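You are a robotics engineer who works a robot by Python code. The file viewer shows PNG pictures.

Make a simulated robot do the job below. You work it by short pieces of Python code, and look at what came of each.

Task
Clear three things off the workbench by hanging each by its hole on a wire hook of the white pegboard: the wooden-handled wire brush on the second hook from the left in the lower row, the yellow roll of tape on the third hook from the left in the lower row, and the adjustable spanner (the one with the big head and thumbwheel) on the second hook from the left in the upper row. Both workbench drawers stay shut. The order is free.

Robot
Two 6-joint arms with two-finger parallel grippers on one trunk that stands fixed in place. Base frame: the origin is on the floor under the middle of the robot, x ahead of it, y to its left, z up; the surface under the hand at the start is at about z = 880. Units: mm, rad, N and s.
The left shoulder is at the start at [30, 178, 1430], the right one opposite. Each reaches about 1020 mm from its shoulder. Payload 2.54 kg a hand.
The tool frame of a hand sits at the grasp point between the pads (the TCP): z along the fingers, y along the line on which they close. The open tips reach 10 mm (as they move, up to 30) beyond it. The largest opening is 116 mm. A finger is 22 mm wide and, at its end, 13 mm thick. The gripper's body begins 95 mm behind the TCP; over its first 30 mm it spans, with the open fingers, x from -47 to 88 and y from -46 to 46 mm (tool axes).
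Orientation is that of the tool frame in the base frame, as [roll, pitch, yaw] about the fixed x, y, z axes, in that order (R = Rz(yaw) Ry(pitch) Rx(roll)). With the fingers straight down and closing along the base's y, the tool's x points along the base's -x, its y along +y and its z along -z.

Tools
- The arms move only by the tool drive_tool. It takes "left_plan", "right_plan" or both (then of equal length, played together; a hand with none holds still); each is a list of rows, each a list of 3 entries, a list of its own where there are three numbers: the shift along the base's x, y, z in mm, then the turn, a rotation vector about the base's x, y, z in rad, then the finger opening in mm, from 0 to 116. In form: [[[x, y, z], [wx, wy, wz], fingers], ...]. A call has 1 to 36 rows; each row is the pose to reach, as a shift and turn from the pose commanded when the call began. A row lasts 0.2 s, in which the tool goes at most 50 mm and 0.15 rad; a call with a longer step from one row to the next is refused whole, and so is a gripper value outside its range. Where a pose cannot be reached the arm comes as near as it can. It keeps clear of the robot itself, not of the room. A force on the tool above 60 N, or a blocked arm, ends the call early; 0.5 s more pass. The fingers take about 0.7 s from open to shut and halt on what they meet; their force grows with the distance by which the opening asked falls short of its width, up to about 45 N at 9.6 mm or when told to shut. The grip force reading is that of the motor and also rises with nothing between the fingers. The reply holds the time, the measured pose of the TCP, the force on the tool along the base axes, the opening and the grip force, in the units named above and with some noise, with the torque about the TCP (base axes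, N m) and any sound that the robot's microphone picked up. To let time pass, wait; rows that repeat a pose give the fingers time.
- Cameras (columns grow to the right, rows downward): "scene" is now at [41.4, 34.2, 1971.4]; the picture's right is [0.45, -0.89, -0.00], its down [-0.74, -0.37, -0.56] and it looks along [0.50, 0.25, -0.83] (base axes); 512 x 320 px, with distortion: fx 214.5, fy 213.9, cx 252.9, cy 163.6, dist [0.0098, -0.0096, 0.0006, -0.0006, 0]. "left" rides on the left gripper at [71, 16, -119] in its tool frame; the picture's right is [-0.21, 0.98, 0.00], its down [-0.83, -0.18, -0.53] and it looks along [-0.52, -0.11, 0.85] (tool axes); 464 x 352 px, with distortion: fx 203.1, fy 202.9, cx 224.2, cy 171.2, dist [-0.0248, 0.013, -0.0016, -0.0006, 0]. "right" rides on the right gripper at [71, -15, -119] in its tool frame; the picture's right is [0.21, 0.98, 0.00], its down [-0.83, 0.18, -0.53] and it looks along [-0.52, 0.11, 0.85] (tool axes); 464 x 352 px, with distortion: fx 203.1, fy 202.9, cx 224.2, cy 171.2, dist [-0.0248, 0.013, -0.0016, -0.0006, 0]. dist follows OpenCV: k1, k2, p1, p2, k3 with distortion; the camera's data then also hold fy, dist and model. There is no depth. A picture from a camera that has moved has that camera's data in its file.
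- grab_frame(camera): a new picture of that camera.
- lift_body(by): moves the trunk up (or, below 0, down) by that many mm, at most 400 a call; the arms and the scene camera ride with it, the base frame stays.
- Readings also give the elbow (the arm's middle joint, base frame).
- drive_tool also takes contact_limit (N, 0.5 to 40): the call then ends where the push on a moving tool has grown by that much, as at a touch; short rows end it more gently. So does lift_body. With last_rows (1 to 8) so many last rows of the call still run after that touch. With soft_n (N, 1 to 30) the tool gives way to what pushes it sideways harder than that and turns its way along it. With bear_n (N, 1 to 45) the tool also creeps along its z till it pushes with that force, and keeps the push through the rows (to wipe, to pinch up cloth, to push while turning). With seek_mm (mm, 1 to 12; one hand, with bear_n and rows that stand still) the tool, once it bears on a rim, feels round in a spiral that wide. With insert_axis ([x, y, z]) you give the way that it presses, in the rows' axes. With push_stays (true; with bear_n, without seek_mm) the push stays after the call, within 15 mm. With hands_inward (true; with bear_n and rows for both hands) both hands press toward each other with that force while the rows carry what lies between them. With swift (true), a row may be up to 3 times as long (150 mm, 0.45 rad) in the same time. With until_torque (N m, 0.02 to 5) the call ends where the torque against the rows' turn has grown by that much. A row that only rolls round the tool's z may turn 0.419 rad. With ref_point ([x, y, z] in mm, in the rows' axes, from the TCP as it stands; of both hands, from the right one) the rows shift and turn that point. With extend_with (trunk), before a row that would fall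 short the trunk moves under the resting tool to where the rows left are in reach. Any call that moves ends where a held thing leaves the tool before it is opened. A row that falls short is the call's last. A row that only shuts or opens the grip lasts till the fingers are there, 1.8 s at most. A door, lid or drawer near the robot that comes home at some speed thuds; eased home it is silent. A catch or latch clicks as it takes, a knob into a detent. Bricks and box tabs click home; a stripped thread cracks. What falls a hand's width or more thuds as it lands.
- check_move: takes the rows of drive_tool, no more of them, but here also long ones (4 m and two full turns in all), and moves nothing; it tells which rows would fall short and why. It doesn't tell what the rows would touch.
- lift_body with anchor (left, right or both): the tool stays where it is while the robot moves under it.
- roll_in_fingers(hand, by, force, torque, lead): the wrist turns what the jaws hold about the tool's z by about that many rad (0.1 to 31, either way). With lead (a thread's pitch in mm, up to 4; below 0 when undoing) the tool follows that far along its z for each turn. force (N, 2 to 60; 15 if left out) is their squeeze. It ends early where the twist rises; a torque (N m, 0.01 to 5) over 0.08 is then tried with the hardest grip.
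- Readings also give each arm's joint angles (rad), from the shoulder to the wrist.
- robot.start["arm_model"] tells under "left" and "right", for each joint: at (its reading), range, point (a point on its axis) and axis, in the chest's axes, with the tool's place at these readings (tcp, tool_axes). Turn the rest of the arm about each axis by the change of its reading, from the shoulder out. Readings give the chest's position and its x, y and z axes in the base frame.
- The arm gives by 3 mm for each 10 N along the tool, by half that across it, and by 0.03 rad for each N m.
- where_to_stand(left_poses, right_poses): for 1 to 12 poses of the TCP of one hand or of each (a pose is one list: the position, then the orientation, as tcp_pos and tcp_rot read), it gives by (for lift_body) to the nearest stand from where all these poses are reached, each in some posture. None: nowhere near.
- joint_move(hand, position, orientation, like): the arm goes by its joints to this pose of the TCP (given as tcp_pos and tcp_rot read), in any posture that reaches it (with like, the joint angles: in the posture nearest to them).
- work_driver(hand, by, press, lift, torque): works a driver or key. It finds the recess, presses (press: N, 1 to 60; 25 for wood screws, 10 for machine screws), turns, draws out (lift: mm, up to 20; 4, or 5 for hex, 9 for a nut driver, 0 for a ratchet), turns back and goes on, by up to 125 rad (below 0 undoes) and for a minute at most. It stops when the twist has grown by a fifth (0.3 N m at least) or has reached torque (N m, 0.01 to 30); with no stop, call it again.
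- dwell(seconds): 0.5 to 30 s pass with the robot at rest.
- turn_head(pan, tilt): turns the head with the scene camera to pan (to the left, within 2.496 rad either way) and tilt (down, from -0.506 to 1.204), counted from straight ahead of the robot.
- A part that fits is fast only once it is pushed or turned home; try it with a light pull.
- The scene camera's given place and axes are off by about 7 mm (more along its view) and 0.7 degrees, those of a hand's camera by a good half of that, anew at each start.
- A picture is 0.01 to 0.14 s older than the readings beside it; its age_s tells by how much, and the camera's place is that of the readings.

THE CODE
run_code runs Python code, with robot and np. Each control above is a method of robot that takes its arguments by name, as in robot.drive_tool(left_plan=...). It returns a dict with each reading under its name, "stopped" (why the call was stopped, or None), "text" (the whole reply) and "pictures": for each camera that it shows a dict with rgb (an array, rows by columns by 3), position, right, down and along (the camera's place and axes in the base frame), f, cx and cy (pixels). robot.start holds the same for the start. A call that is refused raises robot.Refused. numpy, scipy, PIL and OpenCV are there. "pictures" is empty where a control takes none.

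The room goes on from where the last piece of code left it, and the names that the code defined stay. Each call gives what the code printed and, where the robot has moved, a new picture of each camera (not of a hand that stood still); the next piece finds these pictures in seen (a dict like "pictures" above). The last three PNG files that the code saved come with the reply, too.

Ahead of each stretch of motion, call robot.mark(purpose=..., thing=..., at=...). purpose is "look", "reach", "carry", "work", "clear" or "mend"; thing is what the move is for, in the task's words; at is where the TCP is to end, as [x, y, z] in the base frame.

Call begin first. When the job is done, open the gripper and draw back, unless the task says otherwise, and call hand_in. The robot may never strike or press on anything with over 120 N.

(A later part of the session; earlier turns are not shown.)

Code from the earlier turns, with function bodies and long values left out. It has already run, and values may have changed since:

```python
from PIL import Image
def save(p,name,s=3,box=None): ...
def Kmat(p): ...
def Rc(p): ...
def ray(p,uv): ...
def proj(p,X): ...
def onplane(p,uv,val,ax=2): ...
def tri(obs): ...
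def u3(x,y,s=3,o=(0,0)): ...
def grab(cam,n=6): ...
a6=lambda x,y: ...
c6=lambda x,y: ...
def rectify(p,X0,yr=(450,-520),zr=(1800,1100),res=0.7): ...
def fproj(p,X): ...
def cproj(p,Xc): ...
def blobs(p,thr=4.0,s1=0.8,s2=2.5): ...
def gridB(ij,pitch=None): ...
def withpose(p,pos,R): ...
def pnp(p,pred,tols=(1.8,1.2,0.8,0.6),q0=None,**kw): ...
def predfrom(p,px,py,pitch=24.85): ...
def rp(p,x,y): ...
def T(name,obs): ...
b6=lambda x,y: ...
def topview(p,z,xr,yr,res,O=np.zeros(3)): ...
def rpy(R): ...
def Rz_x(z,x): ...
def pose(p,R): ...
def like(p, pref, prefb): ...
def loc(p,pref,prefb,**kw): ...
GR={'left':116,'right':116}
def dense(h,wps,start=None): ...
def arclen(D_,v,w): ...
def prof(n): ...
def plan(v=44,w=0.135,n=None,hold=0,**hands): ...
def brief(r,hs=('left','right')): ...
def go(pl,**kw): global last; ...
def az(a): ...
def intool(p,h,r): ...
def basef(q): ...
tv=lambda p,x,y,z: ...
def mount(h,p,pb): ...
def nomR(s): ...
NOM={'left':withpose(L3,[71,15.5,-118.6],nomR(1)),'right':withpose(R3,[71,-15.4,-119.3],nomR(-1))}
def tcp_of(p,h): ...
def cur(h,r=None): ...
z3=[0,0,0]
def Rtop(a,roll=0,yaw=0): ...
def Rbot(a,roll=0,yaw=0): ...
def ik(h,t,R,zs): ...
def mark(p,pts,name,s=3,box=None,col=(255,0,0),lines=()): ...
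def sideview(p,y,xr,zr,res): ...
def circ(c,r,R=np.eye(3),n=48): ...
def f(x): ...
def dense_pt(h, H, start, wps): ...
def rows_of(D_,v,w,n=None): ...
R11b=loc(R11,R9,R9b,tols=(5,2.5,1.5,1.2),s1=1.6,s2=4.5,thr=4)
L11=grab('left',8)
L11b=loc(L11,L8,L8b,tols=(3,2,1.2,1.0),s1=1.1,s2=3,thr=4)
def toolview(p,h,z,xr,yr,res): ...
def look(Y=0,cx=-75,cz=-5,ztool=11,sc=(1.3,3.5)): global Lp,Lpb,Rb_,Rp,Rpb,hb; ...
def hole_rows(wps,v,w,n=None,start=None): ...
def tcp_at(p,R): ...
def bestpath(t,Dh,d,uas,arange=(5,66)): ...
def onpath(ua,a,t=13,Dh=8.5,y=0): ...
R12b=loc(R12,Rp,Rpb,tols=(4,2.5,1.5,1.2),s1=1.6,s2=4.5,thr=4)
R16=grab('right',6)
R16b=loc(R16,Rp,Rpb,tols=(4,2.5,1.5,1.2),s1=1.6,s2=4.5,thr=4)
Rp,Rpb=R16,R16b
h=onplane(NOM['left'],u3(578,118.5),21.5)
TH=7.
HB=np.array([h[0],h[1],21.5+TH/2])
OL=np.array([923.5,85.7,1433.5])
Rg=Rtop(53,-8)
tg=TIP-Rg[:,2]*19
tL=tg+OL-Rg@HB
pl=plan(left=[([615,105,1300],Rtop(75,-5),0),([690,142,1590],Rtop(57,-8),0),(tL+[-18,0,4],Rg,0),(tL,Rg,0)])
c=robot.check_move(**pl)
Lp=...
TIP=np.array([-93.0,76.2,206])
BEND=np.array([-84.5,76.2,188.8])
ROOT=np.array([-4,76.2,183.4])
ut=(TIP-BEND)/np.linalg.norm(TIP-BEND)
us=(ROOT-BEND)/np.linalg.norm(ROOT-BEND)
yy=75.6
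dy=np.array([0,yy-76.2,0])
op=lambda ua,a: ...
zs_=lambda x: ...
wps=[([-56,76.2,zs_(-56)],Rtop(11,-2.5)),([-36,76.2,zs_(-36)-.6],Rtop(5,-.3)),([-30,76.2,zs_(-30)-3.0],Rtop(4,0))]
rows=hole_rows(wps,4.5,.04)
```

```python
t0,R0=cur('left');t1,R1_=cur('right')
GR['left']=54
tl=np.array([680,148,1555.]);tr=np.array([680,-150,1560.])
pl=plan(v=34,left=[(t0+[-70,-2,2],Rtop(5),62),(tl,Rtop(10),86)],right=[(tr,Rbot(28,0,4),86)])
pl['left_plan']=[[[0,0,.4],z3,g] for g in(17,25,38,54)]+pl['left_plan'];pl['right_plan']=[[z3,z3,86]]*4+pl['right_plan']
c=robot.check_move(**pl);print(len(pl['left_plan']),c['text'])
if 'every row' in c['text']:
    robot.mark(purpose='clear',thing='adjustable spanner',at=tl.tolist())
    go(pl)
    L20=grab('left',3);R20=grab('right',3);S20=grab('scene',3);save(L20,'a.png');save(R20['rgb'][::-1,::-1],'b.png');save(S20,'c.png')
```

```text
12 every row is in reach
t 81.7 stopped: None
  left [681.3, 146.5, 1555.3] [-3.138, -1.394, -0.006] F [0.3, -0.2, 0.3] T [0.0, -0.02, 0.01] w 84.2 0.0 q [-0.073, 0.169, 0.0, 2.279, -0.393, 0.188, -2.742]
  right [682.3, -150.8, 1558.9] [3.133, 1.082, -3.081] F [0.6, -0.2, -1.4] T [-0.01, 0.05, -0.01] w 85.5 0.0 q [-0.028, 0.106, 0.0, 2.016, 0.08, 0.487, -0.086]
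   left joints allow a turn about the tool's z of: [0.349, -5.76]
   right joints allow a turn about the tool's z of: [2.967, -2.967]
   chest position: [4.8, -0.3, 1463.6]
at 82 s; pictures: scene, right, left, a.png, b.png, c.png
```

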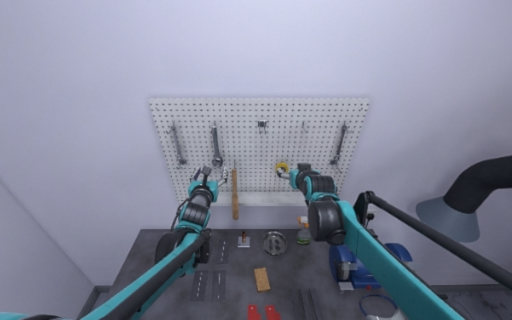

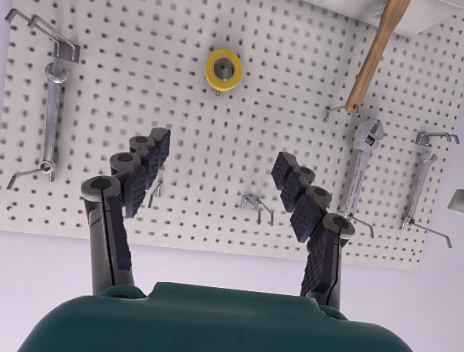

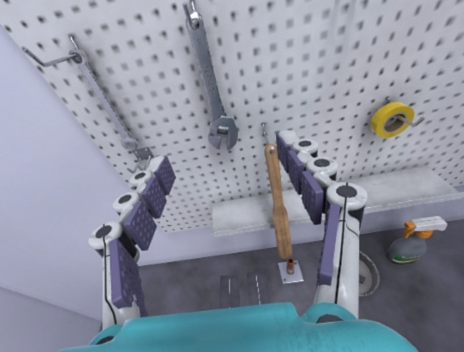

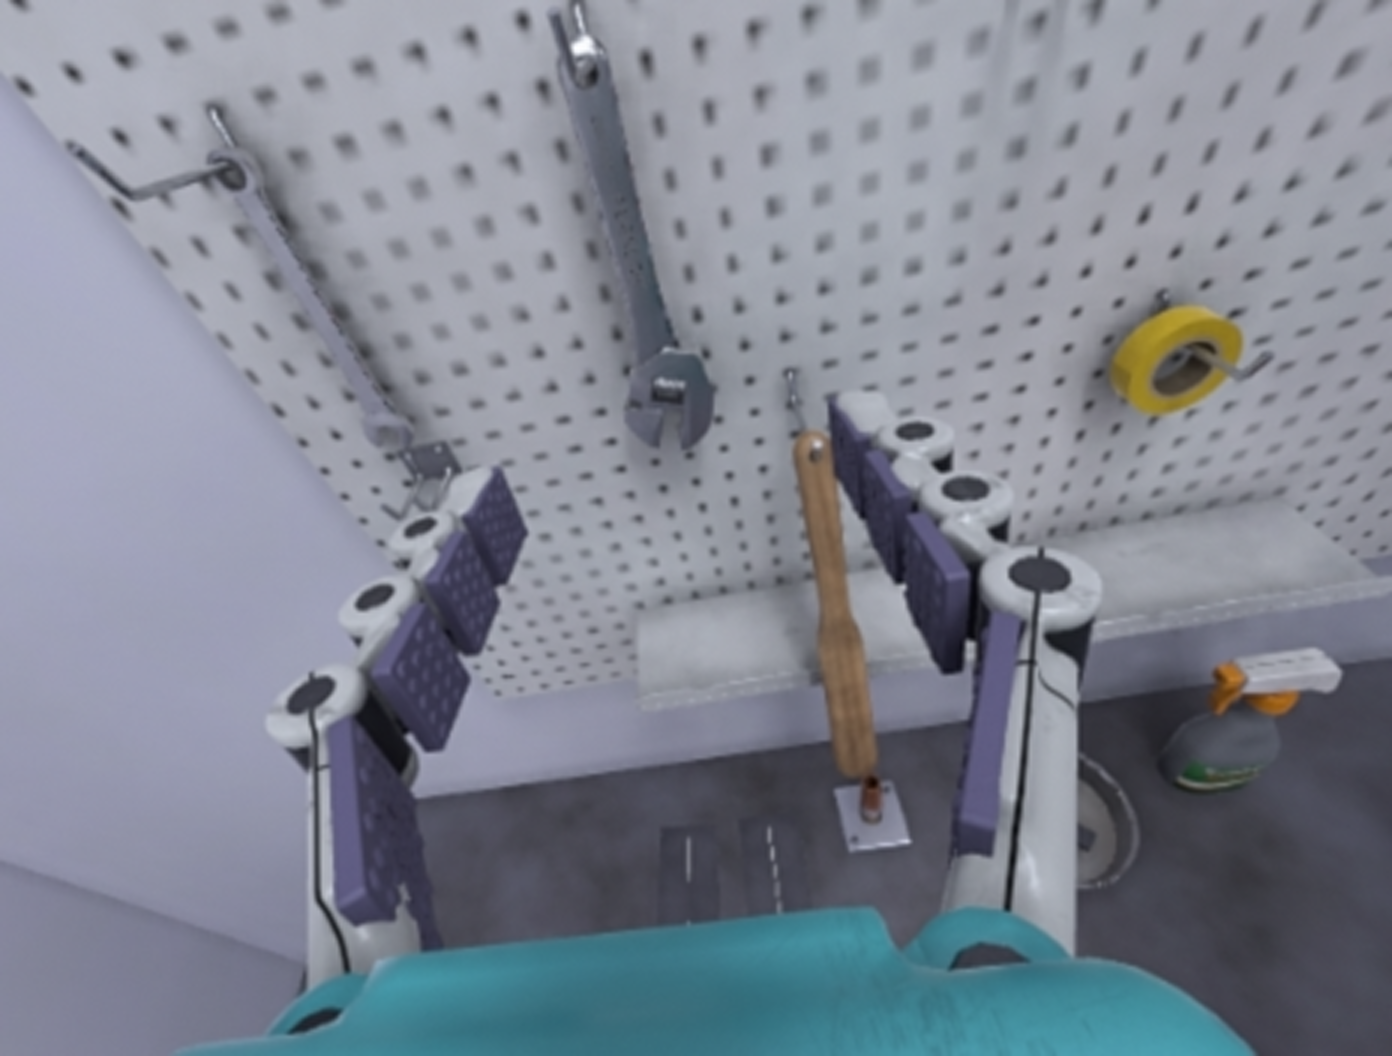

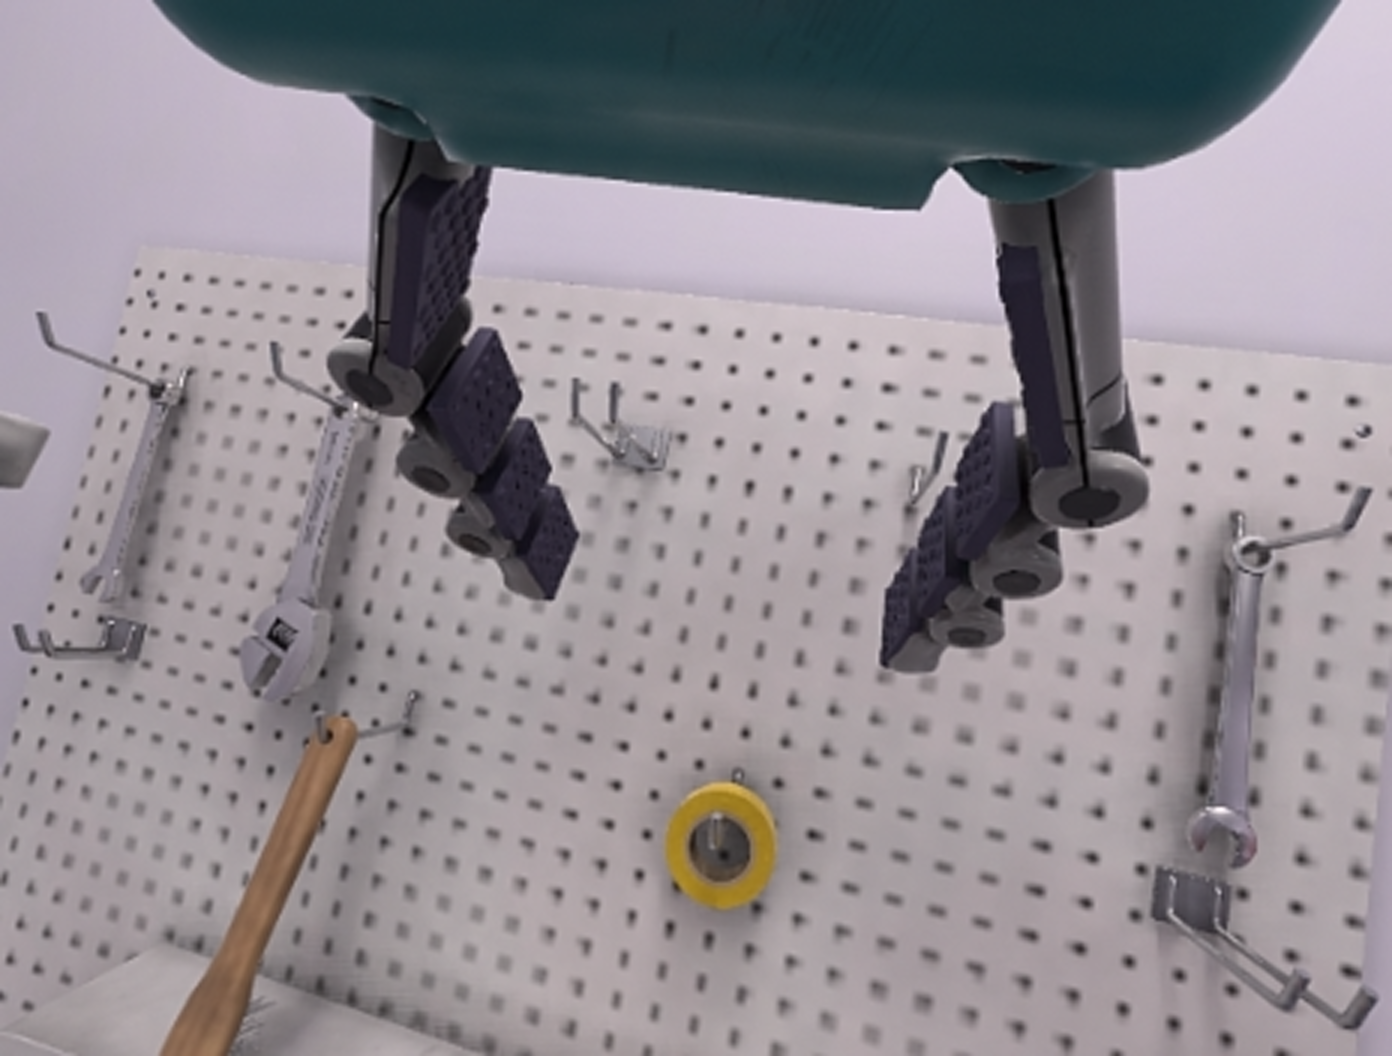

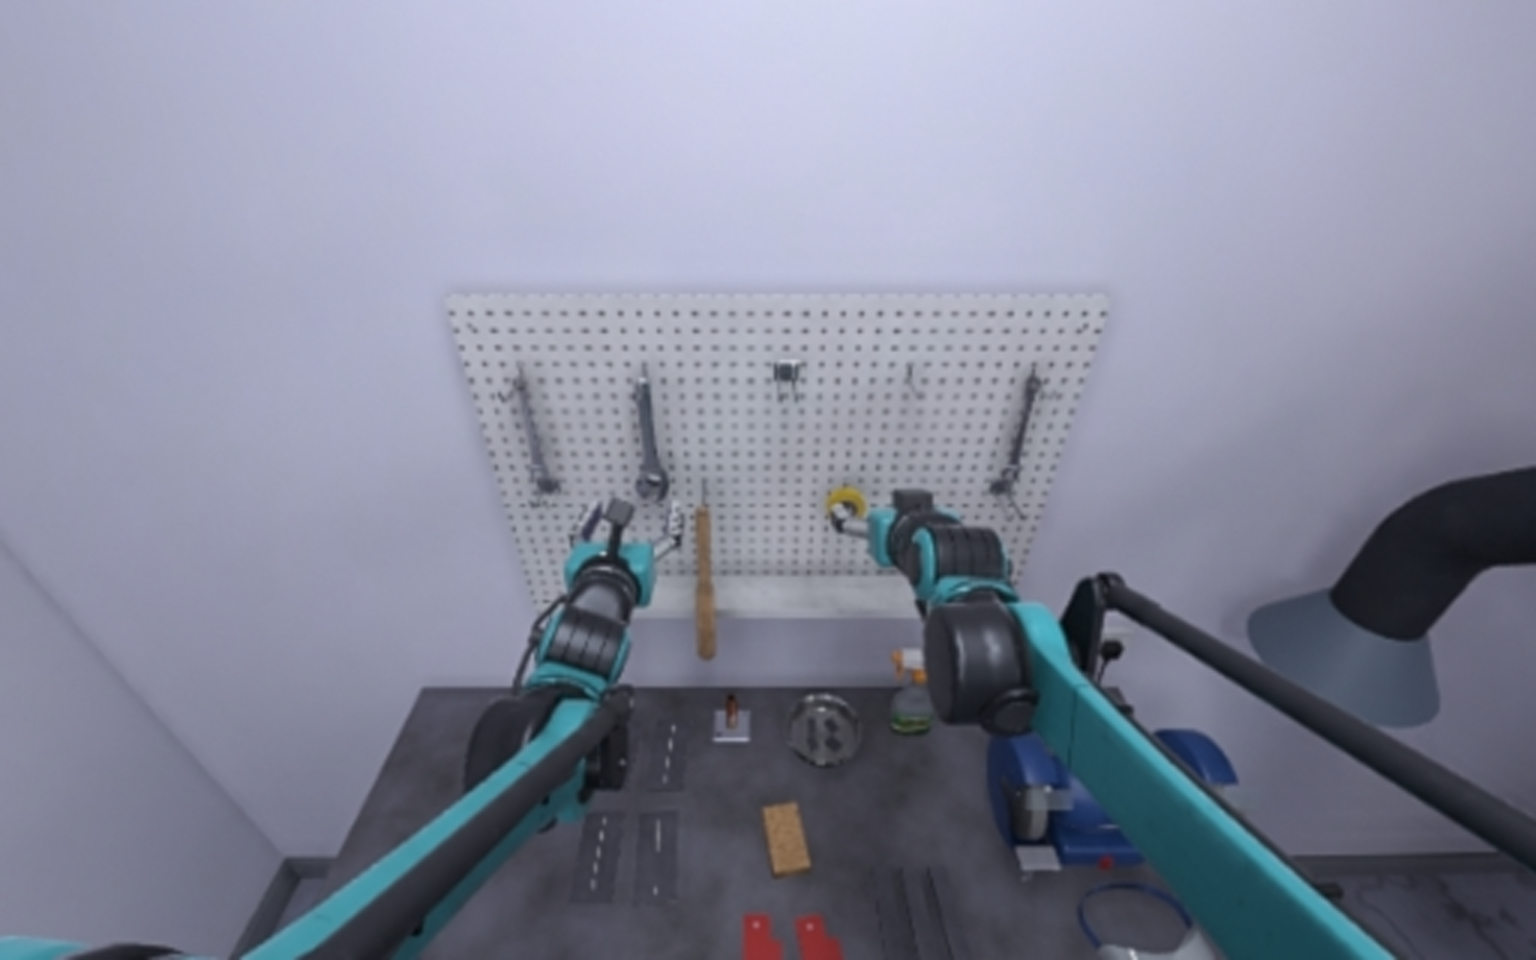

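```python
r=robot.dwell(seconds=2)
R21=grab('right',3);L21=grab('left',3)
R20b=loc(R20,Rp,Rpb,tols=(4,2.5,1.5,1.2),s1=1.4,s2=4,thr=4);R21b=loc(R21,R20,R20b,tols=(4,2.5,1.5,1.2),s1=1.4,s2=4,thr=4)
Image.fromarray(np.hstack([sideview(p,0,(-140,0),(-170,20),0.3) for p in(R12b,R20b,R21b)])).save('a.png')
Image.fromarray(np.hstack([rectify(p,-32,(140,10),(220,-30),0.35)[0] for p in(R20b,R21b)])).save('b.png')
```

```text
n 527 rms 0.262 origin [ 929.612   84.083 1438.88 ] drot deg [ 0.441 -0.007 -0.176]
n 515 rms 0.255 origin [ 930.124   84.021 1438.821] drot deg [ 0.435 -0.014 -0.176]
at 84 s; pictures: scene, a.png, b.png
```

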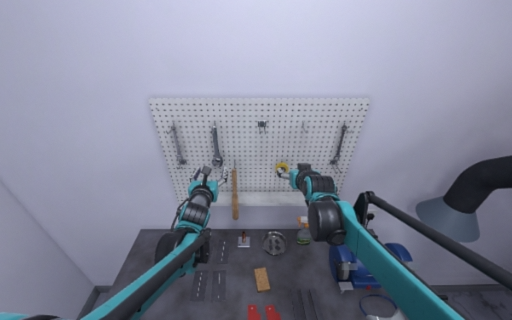

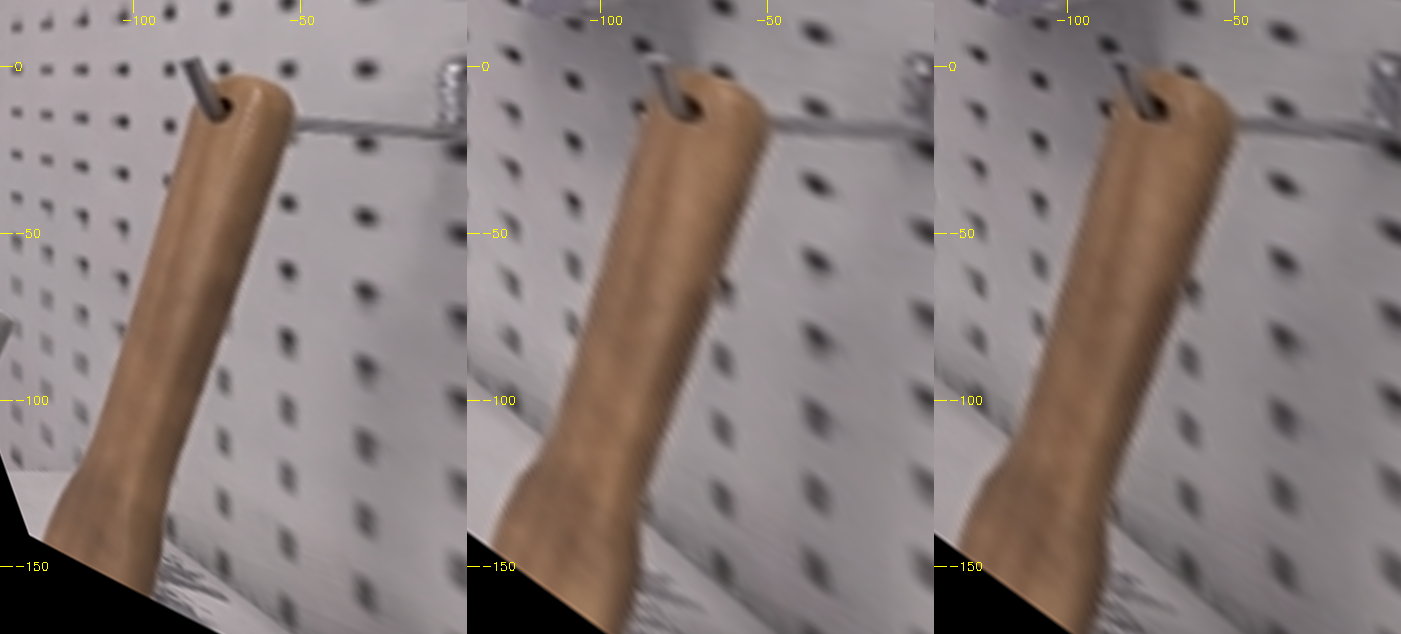

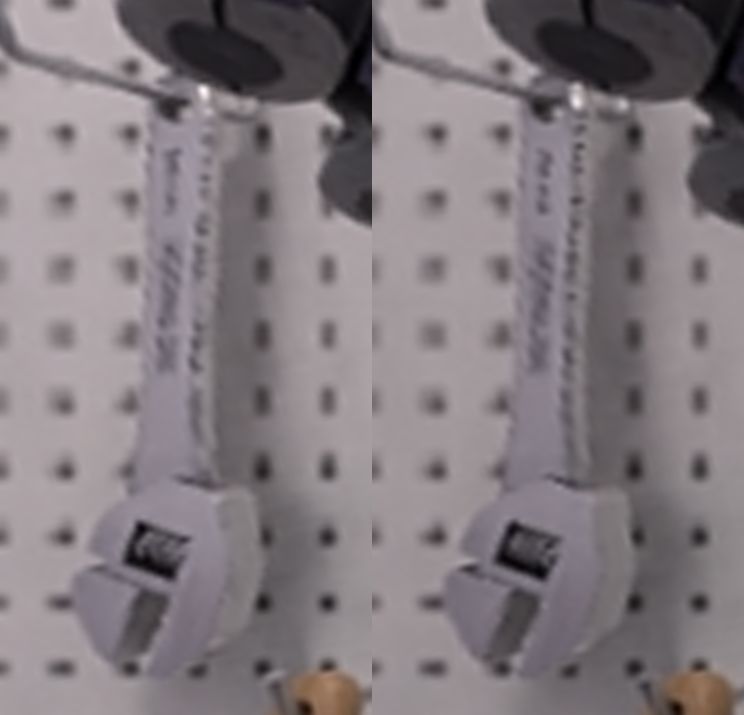

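Request:
hand_in()

```text
Handed in.
```

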